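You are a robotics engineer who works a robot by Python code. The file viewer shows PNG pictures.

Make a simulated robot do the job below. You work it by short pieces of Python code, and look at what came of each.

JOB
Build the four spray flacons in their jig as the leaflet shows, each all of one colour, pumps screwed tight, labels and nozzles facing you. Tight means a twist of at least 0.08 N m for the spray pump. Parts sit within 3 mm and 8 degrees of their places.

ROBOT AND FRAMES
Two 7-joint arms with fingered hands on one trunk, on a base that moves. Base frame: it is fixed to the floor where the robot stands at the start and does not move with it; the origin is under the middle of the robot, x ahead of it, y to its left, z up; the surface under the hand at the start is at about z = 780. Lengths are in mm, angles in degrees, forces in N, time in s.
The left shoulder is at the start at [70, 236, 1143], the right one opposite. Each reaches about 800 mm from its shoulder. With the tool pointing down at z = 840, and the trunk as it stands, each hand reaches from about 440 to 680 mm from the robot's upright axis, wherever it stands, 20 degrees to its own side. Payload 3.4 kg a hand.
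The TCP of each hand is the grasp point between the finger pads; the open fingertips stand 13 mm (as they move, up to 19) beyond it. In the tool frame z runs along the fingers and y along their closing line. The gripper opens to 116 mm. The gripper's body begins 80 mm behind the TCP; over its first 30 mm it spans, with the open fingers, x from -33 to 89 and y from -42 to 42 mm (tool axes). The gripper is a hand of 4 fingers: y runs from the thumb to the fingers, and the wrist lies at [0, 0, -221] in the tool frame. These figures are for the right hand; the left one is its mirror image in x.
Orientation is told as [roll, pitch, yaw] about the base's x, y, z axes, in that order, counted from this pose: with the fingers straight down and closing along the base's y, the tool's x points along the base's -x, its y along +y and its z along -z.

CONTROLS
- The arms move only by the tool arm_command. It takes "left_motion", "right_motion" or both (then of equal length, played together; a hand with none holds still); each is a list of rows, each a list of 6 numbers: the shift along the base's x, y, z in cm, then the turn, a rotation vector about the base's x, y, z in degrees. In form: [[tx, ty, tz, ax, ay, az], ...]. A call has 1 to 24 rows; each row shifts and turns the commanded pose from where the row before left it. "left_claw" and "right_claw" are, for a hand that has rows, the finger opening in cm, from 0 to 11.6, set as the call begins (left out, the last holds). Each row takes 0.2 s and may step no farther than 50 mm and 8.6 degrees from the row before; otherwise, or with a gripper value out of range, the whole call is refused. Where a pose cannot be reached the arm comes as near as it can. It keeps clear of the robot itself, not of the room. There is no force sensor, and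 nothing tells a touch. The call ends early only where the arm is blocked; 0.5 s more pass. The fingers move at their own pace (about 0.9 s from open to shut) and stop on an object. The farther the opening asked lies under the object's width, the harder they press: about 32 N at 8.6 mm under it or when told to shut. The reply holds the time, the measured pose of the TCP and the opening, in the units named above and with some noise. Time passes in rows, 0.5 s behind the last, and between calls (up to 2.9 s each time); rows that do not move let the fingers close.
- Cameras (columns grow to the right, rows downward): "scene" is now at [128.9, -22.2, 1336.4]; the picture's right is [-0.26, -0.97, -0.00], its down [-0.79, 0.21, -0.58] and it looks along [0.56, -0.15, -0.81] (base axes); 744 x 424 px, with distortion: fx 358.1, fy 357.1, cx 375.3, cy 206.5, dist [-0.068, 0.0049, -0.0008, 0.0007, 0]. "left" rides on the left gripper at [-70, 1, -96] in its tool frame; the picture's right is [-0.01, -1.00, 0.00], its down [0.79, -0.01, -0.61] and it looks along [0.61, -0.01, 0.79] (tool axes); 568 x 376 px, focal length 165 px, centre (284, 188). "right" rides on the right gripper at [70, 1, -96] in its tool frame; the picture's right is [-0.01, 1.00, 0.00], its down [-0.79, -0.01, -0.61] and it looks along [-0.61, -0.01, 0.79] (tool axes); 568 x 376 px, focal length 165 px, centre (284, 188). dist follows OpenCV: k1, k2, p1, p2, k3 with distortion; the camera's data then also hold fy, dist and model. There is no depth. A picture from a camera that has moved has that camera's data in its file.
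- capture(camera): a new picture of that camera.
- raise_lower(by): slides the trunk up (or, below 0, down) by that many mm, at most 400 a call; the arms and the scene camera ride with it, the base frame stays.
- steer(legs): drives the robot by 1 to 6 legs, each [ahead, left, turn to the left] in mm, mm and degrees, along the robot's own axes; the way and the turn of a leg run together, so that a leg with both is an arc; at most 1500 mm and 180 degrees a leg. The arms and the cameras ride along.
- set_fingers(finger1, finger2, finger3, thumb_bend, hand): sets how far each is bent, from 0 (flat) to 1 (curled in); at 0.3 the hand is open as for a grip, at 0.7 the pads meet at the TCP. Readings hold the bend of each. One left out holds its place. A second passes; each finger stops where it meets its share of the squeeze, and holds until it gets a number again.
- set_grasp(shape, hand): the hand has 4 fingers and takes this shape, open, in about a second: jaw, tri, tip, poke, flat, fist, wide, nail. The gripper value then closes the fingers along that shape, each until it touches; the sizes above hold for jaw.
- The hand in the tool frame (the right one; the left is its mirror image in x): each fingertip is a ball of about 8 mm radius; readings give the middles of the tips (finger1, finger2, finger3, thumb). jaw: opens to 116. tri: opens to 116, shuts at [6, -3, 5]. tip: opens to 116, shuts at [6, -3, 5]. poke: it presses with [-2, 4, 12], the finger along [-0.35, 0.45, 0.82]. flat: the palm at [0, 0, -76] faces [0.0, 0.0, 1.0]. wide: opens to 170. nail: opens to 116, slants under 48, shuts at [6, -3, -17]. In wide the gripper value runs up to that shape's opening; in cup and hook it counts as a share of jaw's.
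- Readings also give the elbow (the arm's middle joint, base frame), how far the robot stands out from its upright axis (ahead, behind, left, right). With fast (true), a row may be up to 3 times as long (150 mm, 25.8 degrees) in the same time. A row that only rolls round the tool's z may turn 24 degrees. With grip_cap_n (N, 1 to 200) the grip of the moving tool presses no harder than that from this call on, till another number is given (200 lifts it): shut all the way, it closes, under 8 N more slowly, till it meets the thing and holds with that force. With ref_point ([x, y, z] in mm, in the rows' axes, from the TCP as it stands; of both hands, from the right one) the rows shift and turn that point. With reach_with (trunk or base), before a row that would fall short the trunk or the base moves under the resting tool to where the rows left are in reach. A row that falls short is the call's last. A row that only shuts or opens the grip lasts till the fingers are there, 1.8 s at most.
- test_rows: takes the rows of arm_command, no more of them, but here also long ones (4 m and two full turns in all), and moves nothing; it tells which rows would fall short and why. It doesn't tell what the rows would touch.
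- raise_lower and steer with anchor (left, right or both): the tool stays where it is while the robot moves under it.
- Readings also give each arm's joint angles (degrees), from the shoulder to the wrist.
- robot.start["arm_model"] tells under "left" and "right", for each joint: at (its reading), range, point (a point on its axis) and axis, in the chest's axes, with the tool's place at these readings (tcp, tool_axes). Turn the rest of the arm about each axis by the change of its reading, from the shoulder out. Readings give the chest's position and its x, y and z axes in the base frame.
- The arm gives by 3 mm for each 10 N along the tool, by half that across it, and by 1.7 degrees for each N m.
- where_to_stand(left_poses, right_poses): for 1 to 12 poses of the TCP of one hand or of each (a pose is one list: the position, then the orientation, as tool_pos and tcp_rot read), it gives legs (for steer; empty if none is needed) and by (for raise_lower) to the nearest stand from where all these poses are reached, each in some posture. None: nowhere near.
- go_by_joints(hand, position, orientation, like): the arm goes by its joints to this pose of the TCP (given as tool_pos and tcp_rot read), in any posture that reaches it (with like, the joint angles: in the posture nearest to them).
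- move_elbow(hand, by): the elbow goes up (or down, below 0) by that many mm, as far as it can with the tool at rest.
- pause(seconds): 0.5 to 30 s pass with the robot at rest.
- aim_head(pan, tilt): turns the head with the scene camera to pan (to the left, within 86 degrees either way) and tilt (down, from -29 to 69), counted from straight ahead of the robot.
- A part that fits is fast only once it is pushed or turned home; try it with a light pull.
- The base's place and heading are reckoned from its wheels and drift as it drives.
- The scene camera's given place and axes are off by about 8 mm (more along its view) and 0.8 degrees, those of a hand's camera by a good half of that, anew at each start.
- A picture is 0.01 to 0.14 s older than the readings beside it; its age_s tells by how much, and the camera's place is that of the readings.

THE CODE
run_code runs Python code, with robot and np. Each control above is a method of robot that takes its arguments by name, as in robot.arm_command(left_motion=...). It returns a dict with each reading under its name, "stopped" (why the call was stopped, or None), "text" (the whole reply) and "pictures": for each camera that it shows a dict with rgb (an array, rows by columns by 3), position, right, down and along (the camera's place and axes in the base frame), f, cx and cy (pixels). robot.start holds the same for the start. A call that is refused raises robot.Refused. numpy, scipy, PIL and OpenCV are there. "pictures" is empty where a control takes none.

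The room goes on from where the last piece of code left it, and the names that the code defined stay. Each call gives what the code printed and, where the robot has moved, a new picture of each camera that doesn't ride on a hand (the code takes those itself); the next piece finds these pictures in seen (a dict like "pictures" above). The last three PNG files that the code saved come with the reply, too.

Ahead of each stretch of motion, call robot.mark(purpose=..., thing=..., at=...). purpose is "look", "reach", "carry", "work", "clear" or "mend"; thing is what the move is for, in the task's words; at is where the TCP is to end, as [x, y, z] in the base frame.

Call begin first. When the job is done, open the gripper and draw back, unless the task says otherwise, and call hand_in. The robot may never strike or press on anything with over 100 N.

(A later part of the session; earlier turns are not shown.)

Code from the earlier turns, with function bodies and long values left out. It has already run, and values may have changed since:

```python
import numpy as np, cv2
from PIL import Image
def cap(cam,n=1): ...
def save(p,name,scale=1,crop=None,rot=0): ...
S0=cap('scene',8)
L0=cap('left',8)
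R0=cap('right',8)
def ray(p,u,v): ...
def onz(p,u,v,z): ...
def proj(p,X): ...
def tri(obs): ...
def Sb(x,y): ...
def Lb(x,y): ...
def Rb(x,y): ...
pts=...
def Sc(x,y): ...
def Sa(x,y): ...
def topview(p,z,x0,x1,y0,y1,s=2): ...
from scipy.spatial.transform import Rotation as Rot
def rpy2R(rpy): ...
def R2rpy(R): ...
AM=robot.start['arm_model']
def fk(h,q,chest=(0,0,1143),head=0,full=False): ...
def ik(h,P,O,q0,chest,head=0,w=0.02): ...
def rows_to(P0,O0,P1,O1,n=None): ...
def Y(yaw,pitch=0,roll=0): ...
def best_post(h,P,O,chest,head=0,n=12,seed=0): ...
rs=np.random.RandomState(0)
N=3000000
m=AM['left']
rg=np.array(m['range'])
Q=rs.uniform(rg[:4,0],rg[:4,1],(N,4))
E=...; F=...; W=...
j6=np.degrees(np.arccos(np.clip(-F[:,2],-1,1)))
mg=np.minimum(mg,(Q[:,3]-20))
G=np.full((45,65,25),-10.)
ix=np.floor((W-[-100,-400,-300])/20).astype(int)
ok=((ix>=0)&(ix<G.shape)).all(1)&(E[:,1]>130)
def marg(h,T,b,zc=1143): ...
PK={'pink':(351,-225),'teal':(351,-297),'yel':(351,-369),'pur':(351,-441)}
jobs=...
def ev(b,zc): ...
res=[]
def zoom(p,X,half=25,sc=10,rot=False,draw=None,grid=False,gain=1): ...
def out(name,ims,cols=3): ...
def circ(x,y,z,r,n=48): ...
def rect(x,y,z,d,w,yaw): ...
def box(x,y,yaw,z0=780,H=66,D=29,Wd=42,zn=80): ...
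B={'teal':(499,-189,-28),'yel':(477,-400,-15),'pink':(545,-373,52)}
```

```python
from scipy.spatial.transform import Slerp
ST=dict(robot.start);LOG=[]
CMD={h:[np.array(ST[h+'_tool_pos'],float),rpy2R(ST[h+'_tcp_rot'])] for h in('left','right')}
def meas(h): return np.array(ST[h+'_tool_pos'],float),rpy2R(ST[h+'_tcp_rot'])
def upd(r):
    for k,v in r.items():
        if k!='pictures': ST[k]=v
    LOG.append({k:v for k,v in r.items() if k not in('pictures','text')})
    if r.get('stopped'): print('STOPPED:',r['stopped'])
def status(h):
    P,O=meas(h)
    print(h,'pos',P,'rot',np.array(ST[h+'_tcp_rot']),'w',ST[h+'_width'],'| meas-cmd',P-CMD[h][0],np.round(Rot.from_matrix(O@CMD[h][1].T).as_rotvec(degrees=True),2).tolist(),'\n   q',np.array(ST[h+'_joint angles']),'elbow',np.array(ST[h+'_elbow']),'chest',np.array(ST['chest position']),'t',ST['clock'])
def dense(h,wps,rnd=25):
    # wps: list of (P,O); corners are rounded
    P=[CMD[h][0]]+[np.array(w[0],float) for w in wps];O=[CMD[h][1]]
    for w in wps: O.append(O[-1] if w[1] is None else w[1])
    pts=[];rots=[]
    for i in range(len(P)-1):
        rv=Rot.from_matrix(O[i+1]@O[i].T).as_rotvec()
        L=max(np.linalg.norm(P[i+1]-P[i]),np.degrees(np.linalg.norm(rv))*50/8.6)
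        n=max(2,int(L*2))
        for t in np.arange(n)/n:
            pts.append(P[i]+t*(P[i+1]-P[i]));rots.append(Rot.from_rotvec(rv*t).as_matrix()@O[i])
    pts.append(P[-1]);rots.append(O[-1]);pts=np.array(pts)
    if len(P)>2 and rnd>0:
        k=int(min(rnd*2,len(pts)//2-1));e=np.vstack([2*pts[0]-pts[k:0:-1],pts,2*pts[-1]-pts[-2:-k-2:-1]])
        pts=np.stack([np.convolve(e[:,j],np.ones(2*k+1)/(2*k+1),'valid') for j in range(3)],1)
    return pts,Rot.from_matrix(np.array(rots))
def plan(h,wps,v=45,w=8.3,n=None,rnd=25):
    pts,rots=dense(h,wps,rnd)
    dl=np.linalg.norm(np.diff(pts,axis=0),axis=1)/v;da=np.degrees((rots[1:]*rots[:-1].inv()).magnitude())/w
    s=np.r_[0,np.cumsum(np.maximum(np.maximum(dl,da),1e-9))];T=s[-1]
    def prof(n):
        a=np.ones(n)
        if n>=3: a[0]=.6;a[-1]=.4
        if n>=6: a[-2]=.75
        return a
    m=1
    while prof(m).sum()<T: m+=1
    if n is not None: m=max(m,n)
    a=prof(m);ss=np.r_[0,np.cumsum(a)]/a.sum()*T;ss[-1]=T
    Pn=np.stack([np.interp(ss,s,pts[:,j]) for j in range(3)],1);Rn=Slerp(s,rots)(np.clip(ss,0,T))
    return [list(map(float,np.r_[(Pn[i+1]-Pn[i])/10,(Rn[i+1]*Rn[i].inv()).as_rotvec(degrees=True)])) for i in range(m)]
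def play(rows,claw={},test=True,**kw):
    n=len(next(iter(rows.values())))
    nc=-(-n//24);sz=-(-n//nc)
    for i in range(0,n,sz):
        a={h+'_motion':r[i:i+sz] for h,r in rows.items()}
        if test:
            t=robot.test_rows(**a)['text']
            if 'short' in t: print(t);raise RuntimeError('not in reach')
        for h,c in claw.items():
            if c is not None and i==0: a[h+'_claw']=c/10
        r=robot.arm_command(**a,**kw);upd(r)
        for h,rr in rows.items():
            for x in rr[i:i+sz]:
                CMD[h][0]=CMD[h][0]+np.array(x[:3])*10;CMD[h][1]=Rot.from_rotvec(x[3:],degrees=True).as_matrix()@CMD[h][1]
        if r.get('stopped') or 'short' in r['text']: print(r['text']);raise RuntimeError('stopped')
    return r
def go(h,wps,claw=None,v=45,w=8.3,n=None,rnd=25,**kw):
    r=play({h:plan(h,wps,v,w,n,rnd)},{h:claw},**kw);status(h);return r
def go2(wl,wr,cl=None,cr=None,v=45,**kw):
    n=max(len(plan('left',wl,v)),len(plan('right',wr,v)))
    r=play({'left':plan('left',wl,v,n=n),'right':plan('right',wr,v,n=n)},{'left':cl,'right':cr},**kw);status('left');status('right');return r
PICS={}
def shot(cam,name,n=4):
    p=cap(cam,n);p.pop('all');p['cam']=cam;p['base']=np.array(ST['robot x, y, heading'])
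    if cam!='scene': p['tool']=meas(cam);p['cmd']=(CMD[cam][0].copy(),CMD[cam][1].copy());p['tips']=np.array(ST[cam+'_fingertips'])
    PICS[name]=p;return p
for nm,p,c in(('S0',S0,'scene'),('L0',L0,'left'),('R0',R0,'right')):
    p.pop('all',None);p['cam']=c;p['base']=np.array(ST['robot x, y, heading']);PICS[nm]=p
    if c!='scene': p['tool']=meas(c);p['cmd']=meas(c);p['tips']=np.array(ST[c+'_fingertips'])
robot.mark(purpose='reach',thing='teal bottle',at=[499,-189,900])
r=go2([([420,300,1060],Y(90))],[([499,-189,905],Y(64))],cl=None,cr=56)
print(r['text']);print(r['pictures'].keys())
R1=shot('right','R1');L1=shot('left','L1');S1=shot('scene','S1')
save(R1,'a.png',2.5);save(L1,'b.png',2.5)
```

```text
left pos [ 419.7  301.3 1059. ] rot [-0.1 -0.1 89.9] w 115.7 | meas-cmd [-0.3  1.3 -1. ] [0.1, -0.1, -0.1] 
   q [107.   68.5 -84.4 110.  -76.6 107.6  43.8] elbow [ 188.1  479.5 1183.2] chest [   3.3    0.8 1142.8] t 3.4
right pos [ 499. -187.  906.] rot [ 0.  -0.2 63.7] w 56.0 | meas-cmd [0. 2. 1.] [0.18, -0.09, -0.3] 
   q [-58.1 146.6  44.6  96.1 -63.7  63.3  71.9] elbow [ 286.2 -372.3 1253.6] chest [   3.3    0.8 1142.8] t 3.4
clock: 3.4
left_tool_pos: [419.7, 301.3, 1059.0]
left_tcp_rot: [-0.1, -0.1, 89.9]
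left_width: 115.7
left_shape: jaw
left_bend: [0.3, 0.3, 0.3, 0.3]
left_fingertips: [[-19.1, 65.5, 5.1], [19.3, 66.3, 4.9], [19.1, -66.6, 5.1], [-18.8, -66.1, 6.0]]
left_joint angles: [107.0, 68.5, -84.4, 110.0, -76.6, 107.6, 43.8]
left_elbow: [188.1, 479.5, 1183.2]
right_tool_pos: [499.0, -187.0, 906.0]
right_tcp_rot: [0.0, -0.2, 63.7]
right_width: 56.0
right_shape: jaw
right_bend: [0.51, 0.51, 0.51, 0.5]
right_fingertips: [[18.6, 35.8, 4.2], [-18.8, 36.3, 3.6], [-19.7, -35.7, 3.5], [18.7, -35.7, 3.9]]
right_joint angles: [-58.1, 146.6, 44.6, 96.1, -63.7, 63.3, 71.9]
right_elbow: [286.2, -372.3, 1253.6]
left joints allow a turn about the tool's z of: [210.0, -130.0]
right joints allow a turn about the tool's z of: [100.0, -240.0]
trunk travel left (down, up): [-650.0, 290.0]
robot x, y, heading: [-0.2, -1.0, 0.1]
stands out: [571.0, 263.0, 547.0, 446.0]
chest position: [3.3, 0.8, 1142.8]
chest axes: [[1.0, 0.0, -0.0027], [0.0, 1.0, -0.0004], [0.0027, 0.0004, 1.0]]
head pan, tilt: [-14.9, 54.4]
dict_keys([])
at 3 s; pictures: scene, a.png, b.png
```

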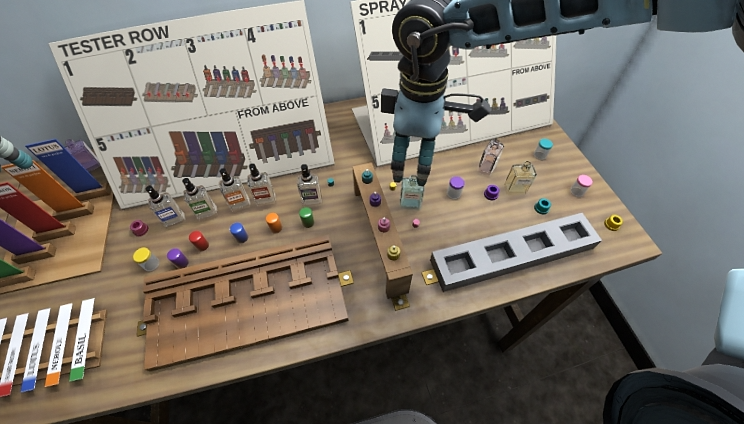

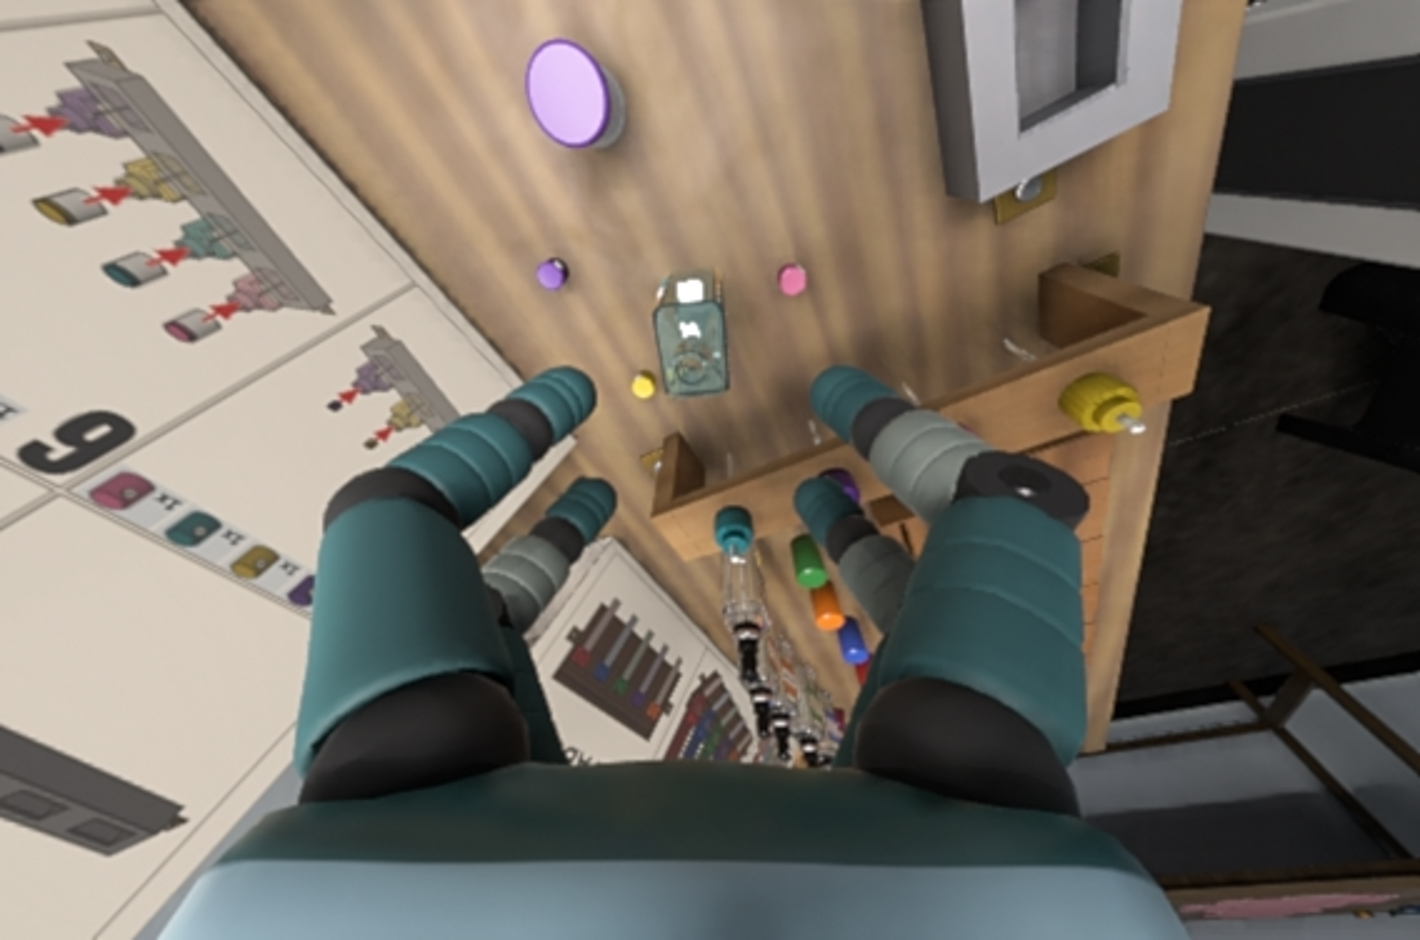

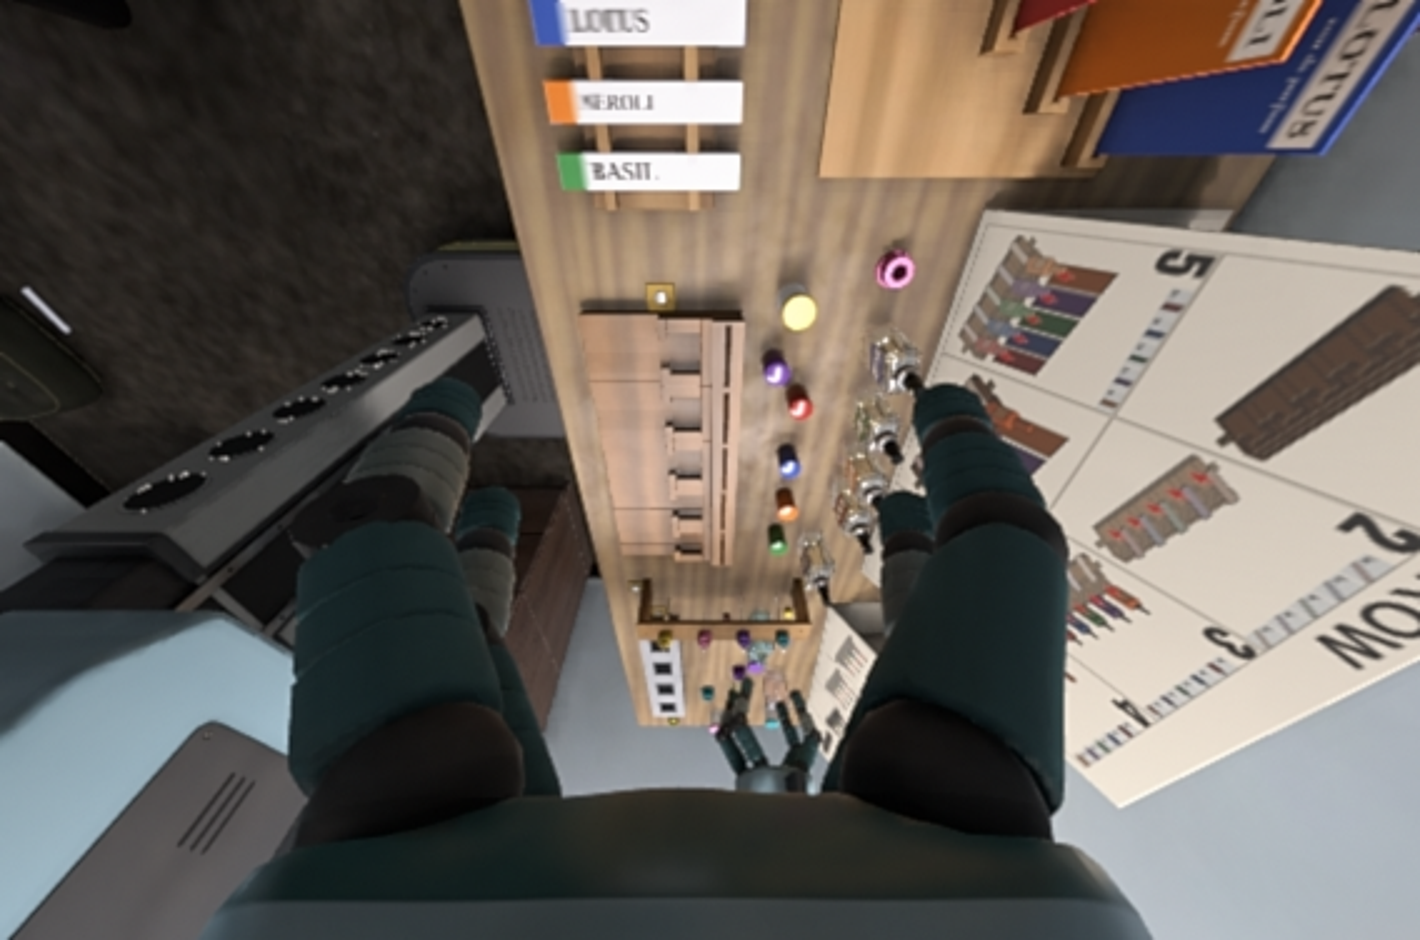

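```python
def camR(p): return np.stack([p['right'],p['down'],p['along']],1)
np.set_printoptions(precision=2,suppress=True,linewidth=160)
for n,p in PICS.items():
    if 'tool' in p:
        P,O=p['tool'];print(n,O.T@(p['position']-P),np.round((O.T@camR(p)).T.ravel(),4).tolist())
    else: print(n,p['position'],np.round(camR(p).T.ravel(),4).tolist())
def tipsdraw(p,r=8):
    P,O=p['tool'];L=[]
    for t in p['tips']:
        c=P+O@t;d=c-p['position'];d/=np.linalg.norm(d);a=np.cross(d,[1,0.3,0.1]);a/=np.linalg.norm(a);b=np.cross(d,a)
        th=np.linspace(0,2*np.pi,40);L.append(c+r*(np.outer(np.cos(th),a)+np.outer(np.sin(th),b)))
    return L
out('a.png',[zoom(R1,(281,160),80,8,draw=tipsdraw(R1)+box(499,-189,-27,H=60,D=26,Wd=39,zn=74))])
out('b.png',[zoom(R1,(277,135),32,14),zoom(R1,(420,140),55,8),zoom(R1,(300,200),40,11)],2)
```

```text
S0 [ 128.9  -22.2 1336.4] [-0.2577, -0.9662, -0.0008, -0.7865, 0.2102, -0.5807, 0.5613, -0.149, -0.8141]
L0 [-70.     0.27 -96.4 ] [-0.0083, -1.0, 0.0011, 0.7944, -0.0073, -0.6073, 0.6073, -0.0043, 0.7946]
R0 [ 68.27   1.87 -97.08] [-0.008, 1.0, 0.0003, -0.7948, -0.0061, -0.6068, -0.6068, -0.005, 0.7948]
R1 [ 68.67   0.36 -95.94] [-0.0074, 0.9999, 0.001, -0.7945, -0.0054, -0.6072, -0.6072, -0.0054, 0.7945]
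L1 [-69.57   1.15 -97.08] [-0.0104, -1.0, -0.0016, 0.7948, -0.0072, -0.6069, 0.6068, -0.0075, 0.7949]
S1 [ 129.8  -19.8 1335.5] [-0.2576, -0.9662, 0.0011, -0.7869, 0.2092, -0.5806, 0.5608, -0.1504, -0.8142]
at 3 s; pictures: a.png, b.png
```

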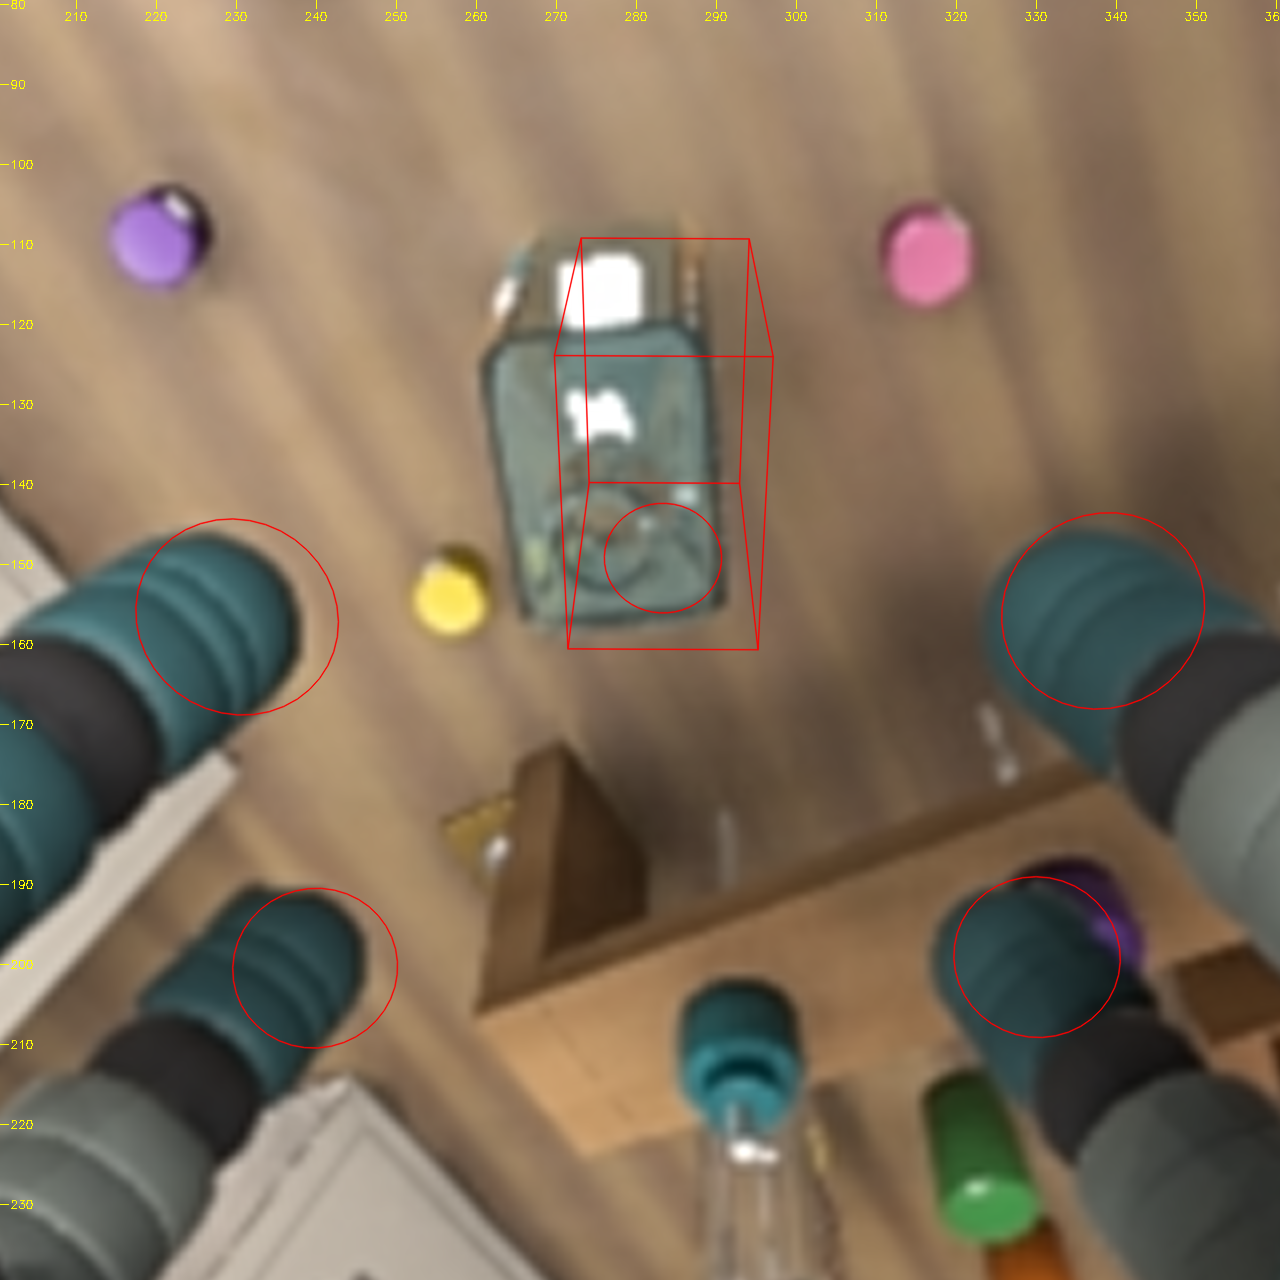

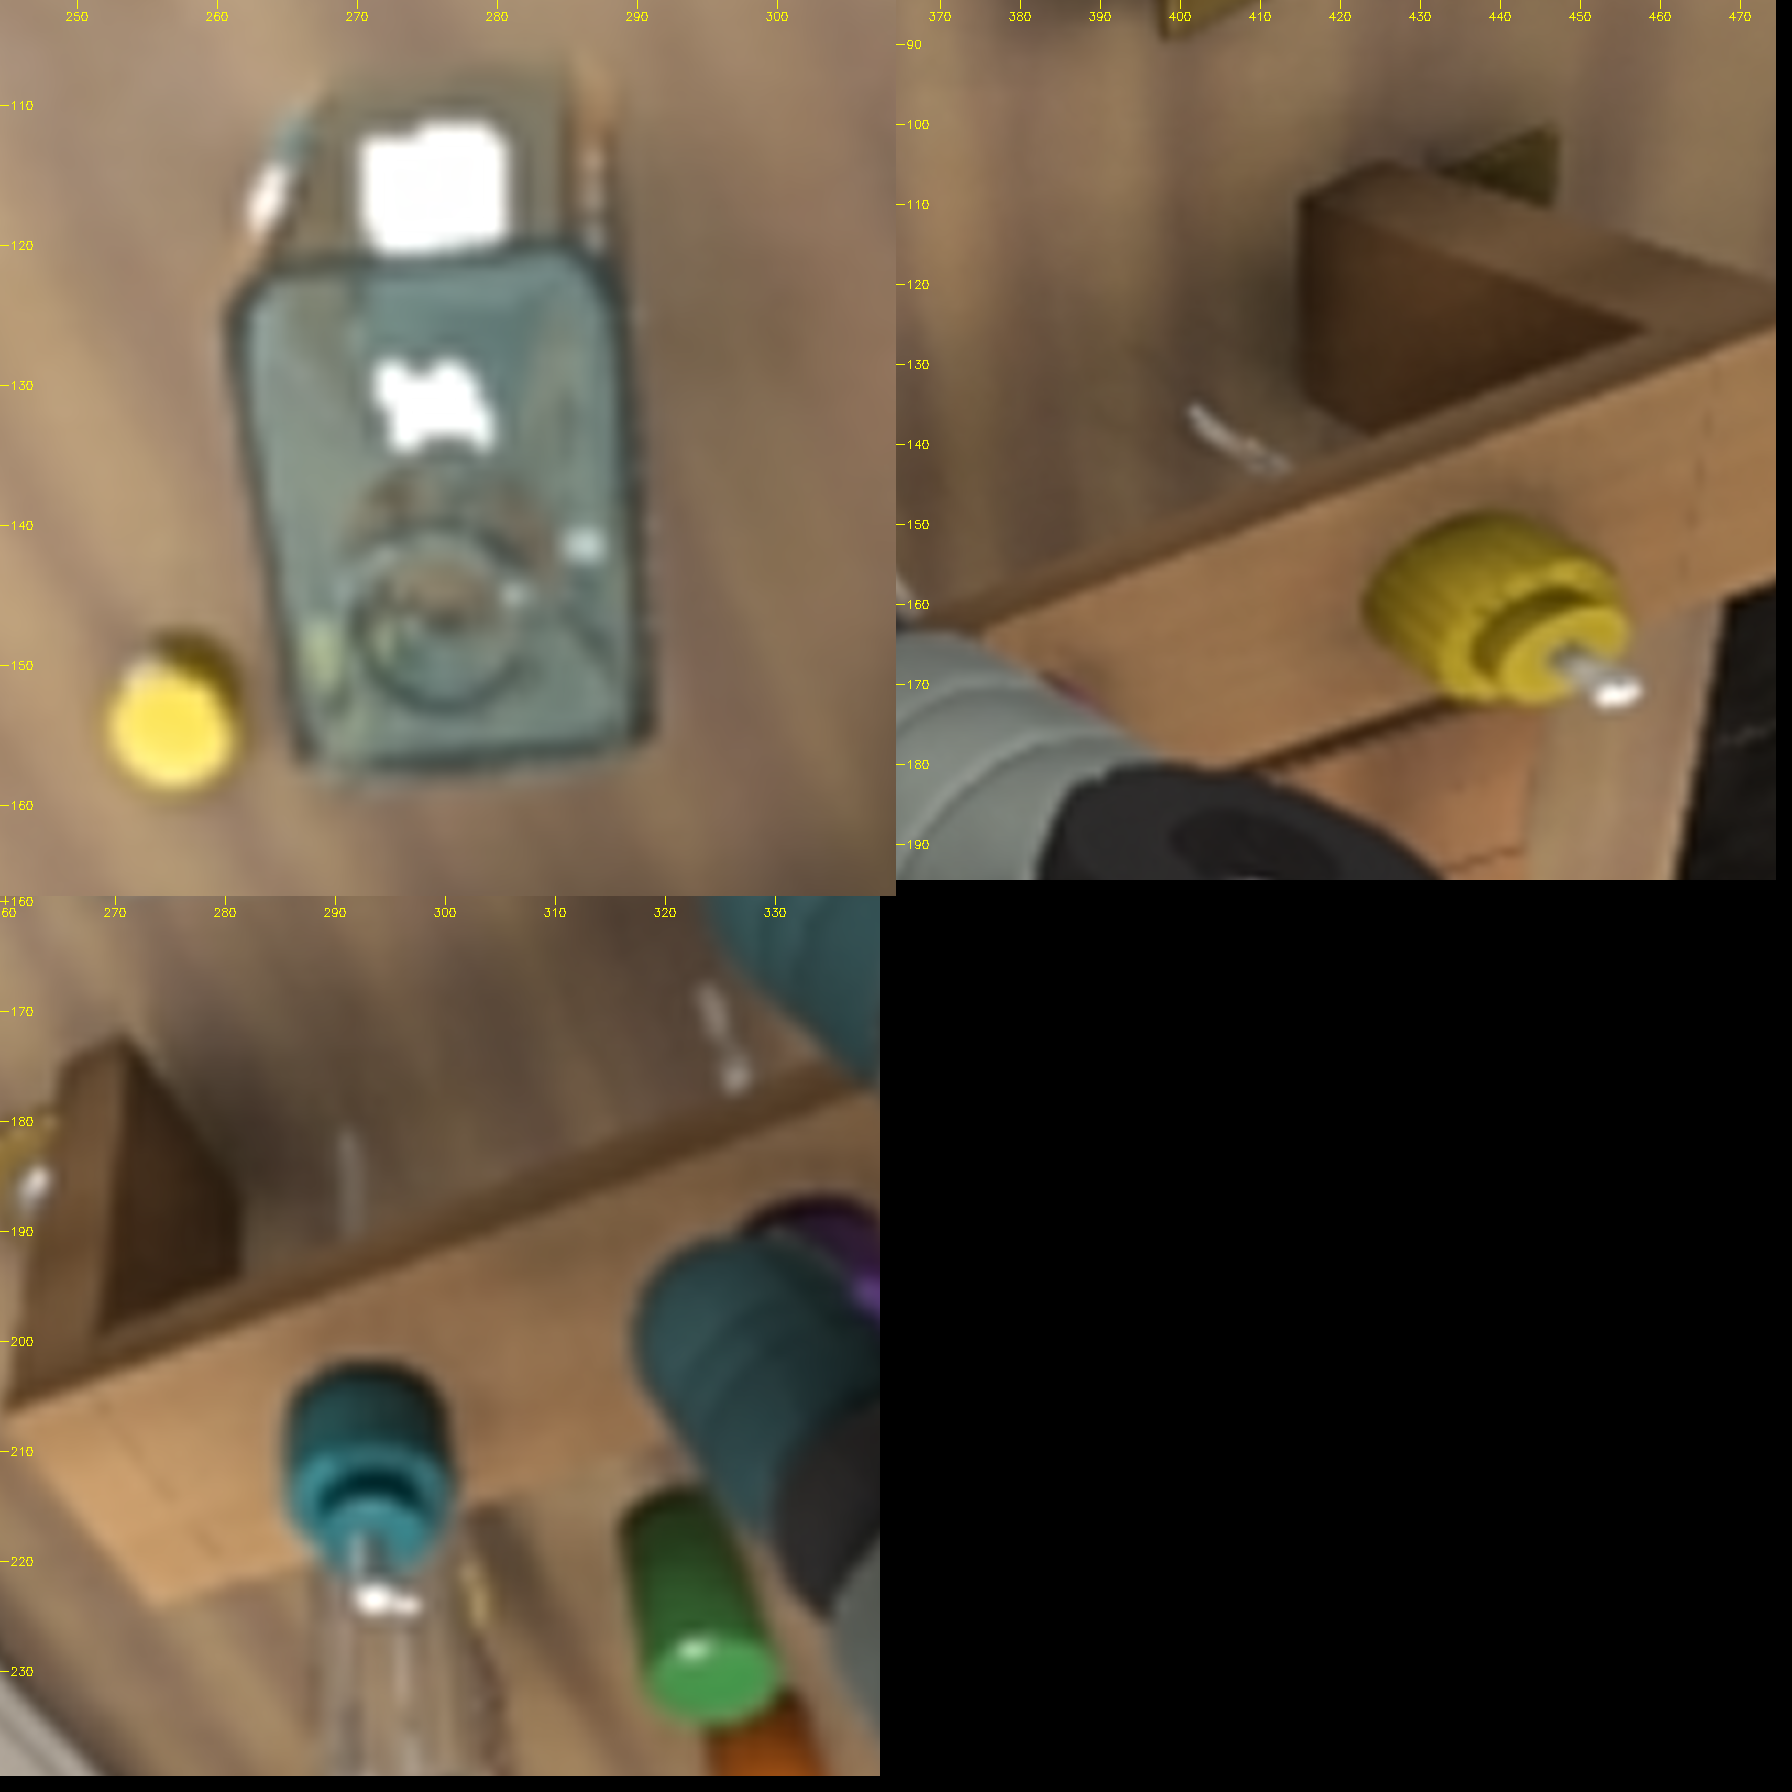

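```python
out('a.png',[zoom(R1,(227,37),30,8),zoom(R1,(430,45),60,4),zoom(L1,(325,125),45,5),zoom(L1,(285,265),30,8),zoom(S1,(455,200),60,4),zoom(L1,(265,120),20,12)])
save(S1,'b.png',4,(0,0,340,290))
```

```text
at 3 s; pictures: a.png, b.png
```

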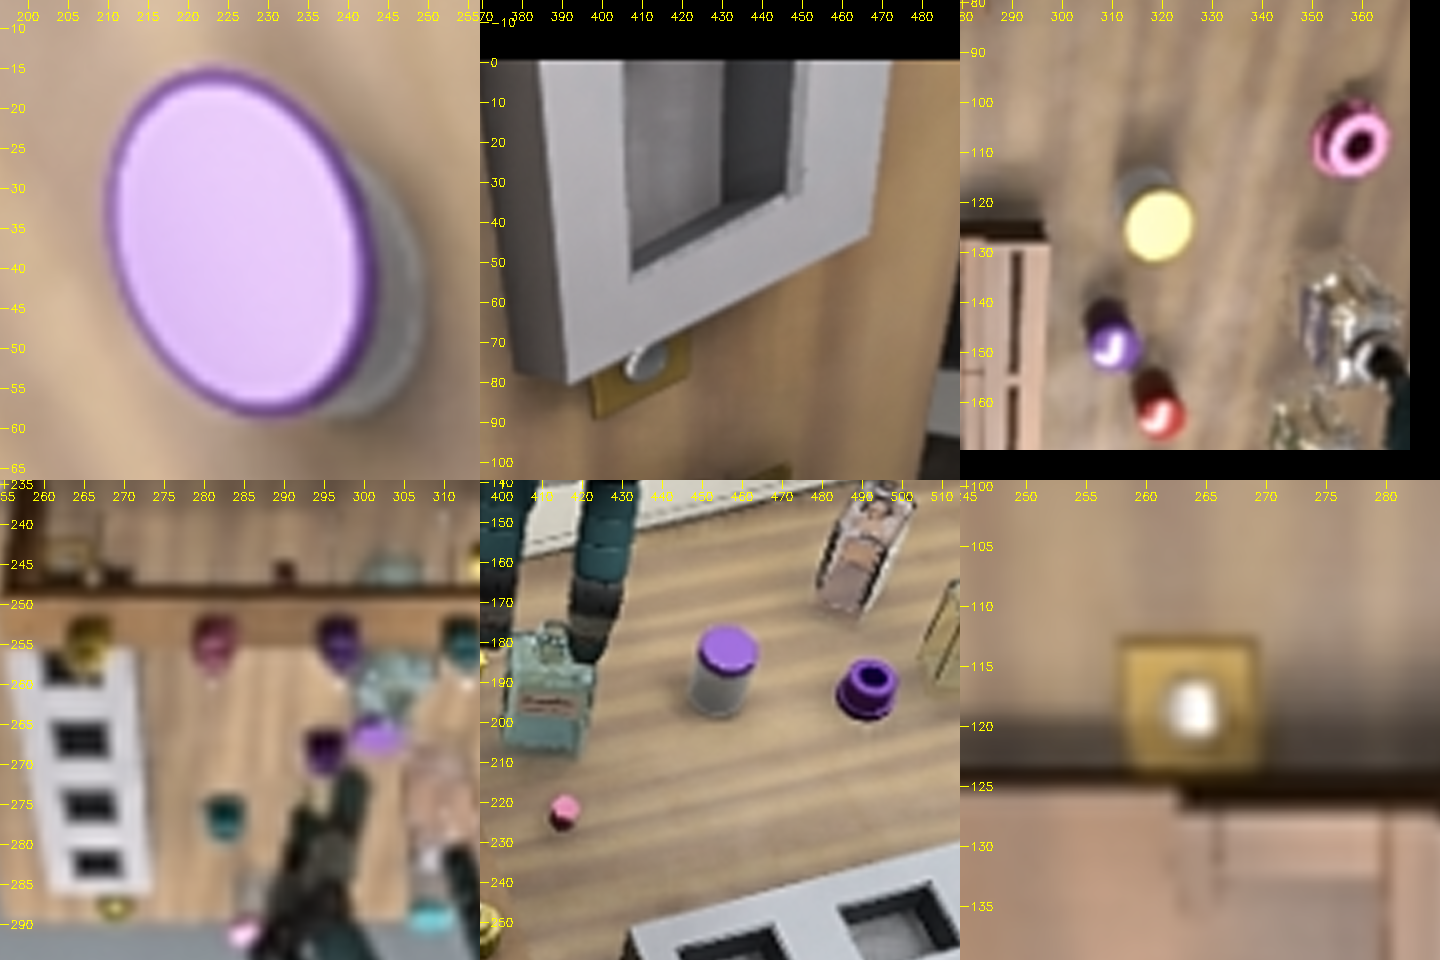

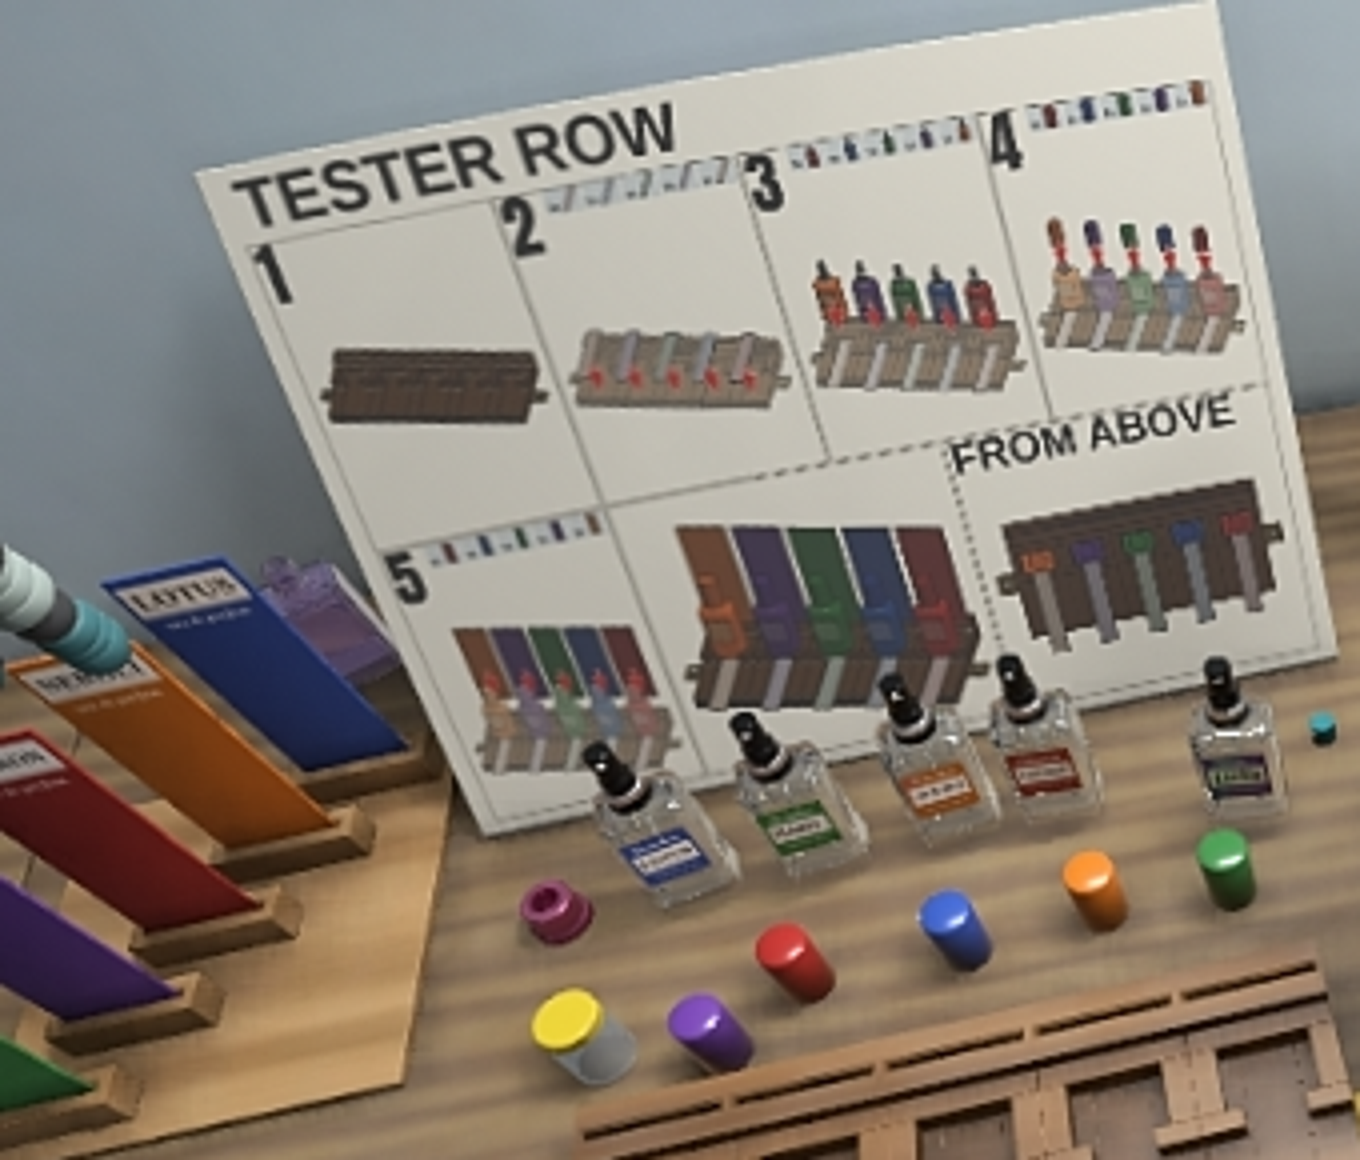

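```python
from scipy.ndimage import map_coordinates,gaussian_filter1d
from scipy.sparse import lil_matrix
def rv(x): return Rot.from_rotvec(np.radians(x)).as_matrix()
def ortho(M): u,s,vt=np.linalg.svd(M);return u@vt
def nominal(h):
    ps=[p for p in PICS.values() if p['cam']==h]
    return np.mean([p['tool'][1].T@(p['position']-p['tool'][0]) for p in ps],0),ortho(np.mean([p['tool'][1].T@camR(p) for p in ps],0))
NOM={'right':(np.array([69.5,1,-96.3]),nominal('right')[1]),'left':(np.array([-69.8,.8,-96.5]),nominal('left')[1])}
GIV={h:NOM[h] for h in NOM}
def toolprior(p):
    t,R=GIV[p['cam']];O2=ortho(camR(p))@R.T;P2=p['position']-O2@t
    return (p['tool'][0]+P2)/2,ortho(p['tool'][1]+O2)
X={'HE_right':np.zeros(6),'HE_left':np.zeros(6),'HE_scene':np.zeros(6),'ep0':np.zeros(3)}
PRI={'HE_right':(np.zeros(6),[3,3,3,.4,.4,.4]),'HE_left':(np.zeros(6),[3,3,3,.4,.4,.4]),'HE_scene':(np.zeros(6),[6,6,9,.7,.7,.7]),'ep0':(np.zeros(3),[1e-3]*3)}
EPOCH='ep0'
for p in PICS.values(): p['ep']='ep0'
def epT(ep,X=X):
    e=X[ep];return np.array([e[0],e[1],0]),rv([0,0,e[2]])
def toolW(n,X=X):
    p=PICS[n]
    if 'tp' not in p: p['tp']=toolprior(p)
    P,O=p['tp'];d=X.get('d_'+n,np.zeros(6));t,R=epT(p['ep'],X)
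    return R@(P+d[:3])+t,R@rv(d[3:])@O
def camT(h,X=X):
    e=X['HE_'+h];t,R=NOM[h];return t+e[:3],rv(e[3:])@R
def view(n,X=X):
    p=PICS[n];q={k:p[k] for k in('rgb','f','cx','cy','fy','dist','tips') if k in p}
    if p['cam']=='scene':
        e=X['HE_scene'];d=X.get('d_'+n,np.zeros(6));C=ortho(camR(p));t,R=epT(p['ep'],X)
        pos=R@(p['position']+d[:3]+C@e[:3])+t;C=R@rv(d[3:])@C@rv(e[3:])
    else:
        P,O=toolW(n,X);t,R=camT(p['cam'],X);pos=P+O@t;C=O@R;q['tool']=(P,O);q['cx']-=.5;q['cy']-=.5
    q.update(position=pos,right=C[:,0],down=C[:,1],along=C[:,2]);return q
# features: name -> (parameter keys, function(X,t)->points)
FE={}
def addpoint(n,P,sig=(50,50,50)):
    X[n]=np.array(P,float);PRI[n]=(X[n].copy(),list(sig));FE[n]=([n],lambda X,t,n=n:np.tile(X[n],(len(t),1)))
def addclass(c,z,r,sz=5,sr=3): X[c]=np.array([z,r],float);PRI[c]=(X[c].copy(),[sz,sr])
def addcirc(n,xy,c,key=None):
    key=key or n
    if xy is not None: X[key]=np.array(xy[:2],float);PRI[key]=(X[key].copy(),[50,50])
    FE[n]=([key,c],lambda X,t,n=key,c=c:np.stack([X[n][0]+X[c][1]*np.cos(t),X[n][1]+X[c][1]*np.sin(t),np.full(len(t),X[c][0])],1))
    FE[n+'.c']=([key,c],lambda X,t,n=key,c=c:np.tile([X[n][0],X[n][1],X[c][0]],(len(t),1)))
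X['jig']=np.array([350,-332,810,0.2,60,290,72.3,31,44.]);PRI['jig']=(X['jig'].copy(),[20,20,10,5,5,10,5,5,5])
def pocket(k,X=X):
    j=X['jig'];o=(1.5-k)*j[6];a=np.radians(j[3]);return np.array([j[0]-np.sin(a)*o,j[1]+np.cos(a)*o,j[2]])
def polyt(Rr,t):
    t=np.asarray(t,float)%4;i=np.floor(t).astype(int);f=(t-i)[:,None];return Rr[i]*(1-f)+Rr[i+1]*f
FE['jigtop']=(['jig'],lambda X,t:polyt(rect(*X['jig'][:3],X['jig'][4],X['jig'][5],X['jig'][3]),t))
for k in range(4): FE['pk%d'%k]=(['jig'],lambda X,t,k=k:polyt(rect(*pocket(k,X),X['jig'][7],X['jig'][8],X['jig'][3]),t))
OBS={}  # (pic,feature)->dict(t,uv,n,sig)
def pobs(pic,f,u,v,t=0,sig=.5,tag=''): OBS[pic,f,'p%s%s'%(t,tag)]=dict(t=np.array([t],float),uv=np.array([[u,v]],float),n=None,sig=sig)
def ba(pics=None,free=None,verbose=True,loss='soft_l1'):
    obs={k:o for k,o in OBS.items() if pics is None or k[0] in pics}
    keys=[]
    def deps(k):
        p=PICS[k[0]];return ['d_'+k[0],'HE_'+p['cam'],p['ep']]+FE[k[1]][0]
    for k in obs:
        if 'd_'+k[0] not in X: X['d_'+k[0]]=np.zeros(6);PRI['d_'+k[0]]=(np.zeros(6),[.45]*3+[.08]*3 if PICS[k[0]]['cam']!='scene' else [.7]*3+[.1]*3)
        for d in deps(k):
            if d not in keys and (free is None or d in free or d.startswith('d_')): keys.append(d)
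    sl={};i=0
    for k in keys: sl[k]=slice(i,i+len(X[k]));i+=len(X[k])
    x=np.concatenate([X[k] for k in keys]).astype(float)
    def res1(k,o,Z,V):
        e=proj(V,FE[k[1]][1](Z,o['t']))-o['uv']
        return (e.ravel() if o['n'] is None else (e*o['n']).sum(1))/o['sig']
    for it in range(8):
        Z=dict(X);Z.update({k:x[sl[k]] for k in keys})
        H=np.zeros((len(x),len(x)));g=np.zeros(len(x));Vs={};R_={}
        def getV(n,d=None,j=0):
            if (n,d,j) not in Vs:
                Z2=Z
                if d is not None: Z2=dict(Z);Z2[d]=Z[d].copy();Z2[d][j]+=1e-3
                Vs[n,d,j]=view(n,Z2)
            return Vs[n,d,j]
        for k,o in obs.items():
            r0=res1(k,o,Z,getV(k[0]));R_[k]=r0*o['sig'];cols=[];J=[]
            for m_,d in enumerate(deps(k)):
                if d not in sl: continue
                for j in range(len(Z[d])):
                    if m_<3: r1=res1(k,o,Z,getV(k[0],d,j))
                    else: Z2=dict(Z);Z2[d]=Z[d].copy();Z2[d][j]+=1e-3;r1=res1(k,o,Z2,getV(k[0]))
                    J.append((r1-r0)/1e-3);cols.append(sl[d].start+j)
            J=np.array(J).T;w=1/np.sqrt(1+(r0/1.0)**2) if it<3 else 1/(1+(r0/1.5)**2)
            if o['n'] is not None: w=w*min(1,12/len(r0))
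            H[np.ix_(cols,cols)]+=J.T@(J*w[:,None]);g[cols]+=J.T@(w*r0)
        for k in keys:
            m0,s=PRI[k];s=np.array(s,float);ii=np.arange(sl[k].start,sl[k].stop);H[ii,ii]+=1/s**2;g[ii]+=(x[ii]-m0)/s**2
        x=x-np.linalg.solve(H,g)
    sd=np.sqrt(np.diag(np.linalg.inv(H)))
    for k in keys: X[k]=x[sl[k]].copy();SD[k]=sd[sl[k]]
    if verbose:
        for k in keys:
            if not k.startswith('d_') or verbose>1: print(k,X[k],'+-',SD[k])
        for n in dict.fromkeys(k[0] for k in obs): print(n,'rms %.2f'%np.sqrt(np.mean(np.concatenate([R_[k] for k in obs if k[0]==n])**2)),X['d_'+n],[(k[1],round(float(np.sqrt(np.mean(R_[k]**2))),1)) for k in obs if k[0]==n and np.sqrt(np.mean(R_[k]**2))>.6])
    return R_
SD={}
addclass('cCap',814,12);addclass('cAct',791,5.5);addclass('cCol',798,11);addclass('cColH',798,6)
for n,xy,c in [('capPur',(502,-283),'cCap'),('capTeal',(555,-503),'cCap'),('capPink',(446,-524),'cCap'),('capYel',(494,289),'cCap'),('actPink',(453,-187),'cAct'),('actYel',(549,-169),'cAct'),('actPur',(557,-239),'cAct'),('actTeal',(590,-53),'cAct')]: addcirc(n,xy,c)
for n,xy in [('colPur',(481,-351)),('colTeal',(425,-430)),('colYel',(356,-541)),('colPink',(573,315))]: addcirc(n,xy,'cCol');addcirc(n+'H',None,'cColH',key=n)
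addpoint('stemYel',(369,-114,879))
nm={id(S0):'S0',id(L0):'L0',id(R0):'R0'}
for k,(f,t) in dict(jigFL=('jigtop',1),jigFR=('jigtop',0),jigBL=('jigtop',2),jigBR=('jigtop',3),purplecap=('capPur.c',0),pinkact=('actPink.c',0),purplecollar=('colPur.c',0),tealcollar=('colTeal.c',0),yelcollar=('colYel.c',0),yelstem=('stemYel',0)).items():
    for p,u,v in pts[k]: pobs(nm[id(p)],f,u,v,t,.7)
for f,u,v,t in [('jigtop',391.5,80.5,2),('jigtop',466.5,43,1),('capPur.c',226.3,37.5,0),('actPink.c',316.7,112,0),('actPur.c',219.5,110,0),('actYel.c',256.7,154.3,0),('stemYel',454.3,171,0)]: pobs('R1',f,u,v,t,.7)
for f,o in [('actPur.c',Sb(336,218)),('actYel.c',Sb(208,258)),('actYel.c',Lb(390,30)),('actPur.c',Rb(595,757)),('capTeal.c',Sb(821,95)),('capTeal.c',Rb(1096,735)),('capPink.c',Sb(975,243)),('capPink.c',Rb(1186,926)),('capYel.c',Sa(190,692)),('colPink.c',Sa(155,515)),('actTeal.c',Sa(1319,245))]: pobs(nm[id(o[0])],f,o[1],o[2],0,.7)
pobs('L1','capYel.c',319.3,124.8,0,.7);pobs('L1','colPink.c',359.2,108.3,0,.7);pobs('L0','capYel.c',69.5,47,0,1);pobs('L1','capPur.c',301.8,266.3,0,1);pobs('L1','jigtop',273.3,286,3,1);pobs('L1','jigtop',261,286,0,1)
_=ba()
```

```text
HE_scene [ 4.14 -3.82 10.82 -0.15  0.2   0.19] +- [2.62 3.5  2.29 0.32 0.24 0.2 ]
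ep0 [-0.  0.  0.] +- [0. 0. 0.]
jig [ 351.59 -332.63  811.64    0.45   59.57  288.16   72.3    31.     44.  ] +- [1.53 1.75 2.03 0.25 0.63 1.64 5.   5.   5.  ]
HE_left [-2.58 -0.92  2.18  0.26 -0.04 -0.1 ] +- [1.53 1.61 1.88 0.17 0.18 0.21]
HE_right [ 0.38  1.55  0.1   0.28 -0.1  -0.21] +- [1.78 1.83 1.86 0.24 0.25 0.24]
capPur [ 503.1  -283.34] +- [1.7 1.8]
cCap [816.73  12.  ] +- [2.07 3.  ]
actPink [ 453.88 -188.08] +- [1.43 1.41]
cAct [793.14   5.5 ] +- [2.14 3.  ]
colPur [ 482.04 -350.53] +- [1.92 2.11]
cCol [800.21  11.  ] +- [2.13 3.  ]
colTeal [ 427.1  -430.32] +- [2.04 2.37]
colYel [ 357.99 -540.95] +- [2.28 2.85]
stemYel [ 369.83 -116.89  880.73] +- [1.12 1.22 1.93]
actPur [ 555.04 -240.83] +- [1.94 1.77]
actYel [ 546.1  -172.79] +- [1.66 1.55]
capTeal [ 550.73 -500.56] +- [2.97 3.08]
capPink [ 443.9  -521.36] +- [2.56 2.94]
capYel [494.68 274.75] +- [1.55 1.56]
colPink [572.41 301.71] +- [1.97 1.74]
actTeal [587.91 -58.92] +- [2.54 1.95]
S0 rms 0.23 [ 0.06 -0.08 -0.02 -0.    0.   -0.01] []
L0 rms 0.33 [ 0.03  0.03 -0.09 -0.   -0.01 -0.  ] [('jigtop', 0.7)]
R0 rms 0.17 [-0.01 -0.07  0.03 -0.01  0.   -0.01] []
R1 rms 0.20 [-0.09  0.04 -0.04  0.   -0.    0.01] []
L1 rms 0.21 [ 0.05  0.03  0.04 -0.01 -0.01  0.  ] []
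at 3 s; pictures: none, as the robot has not moved
```

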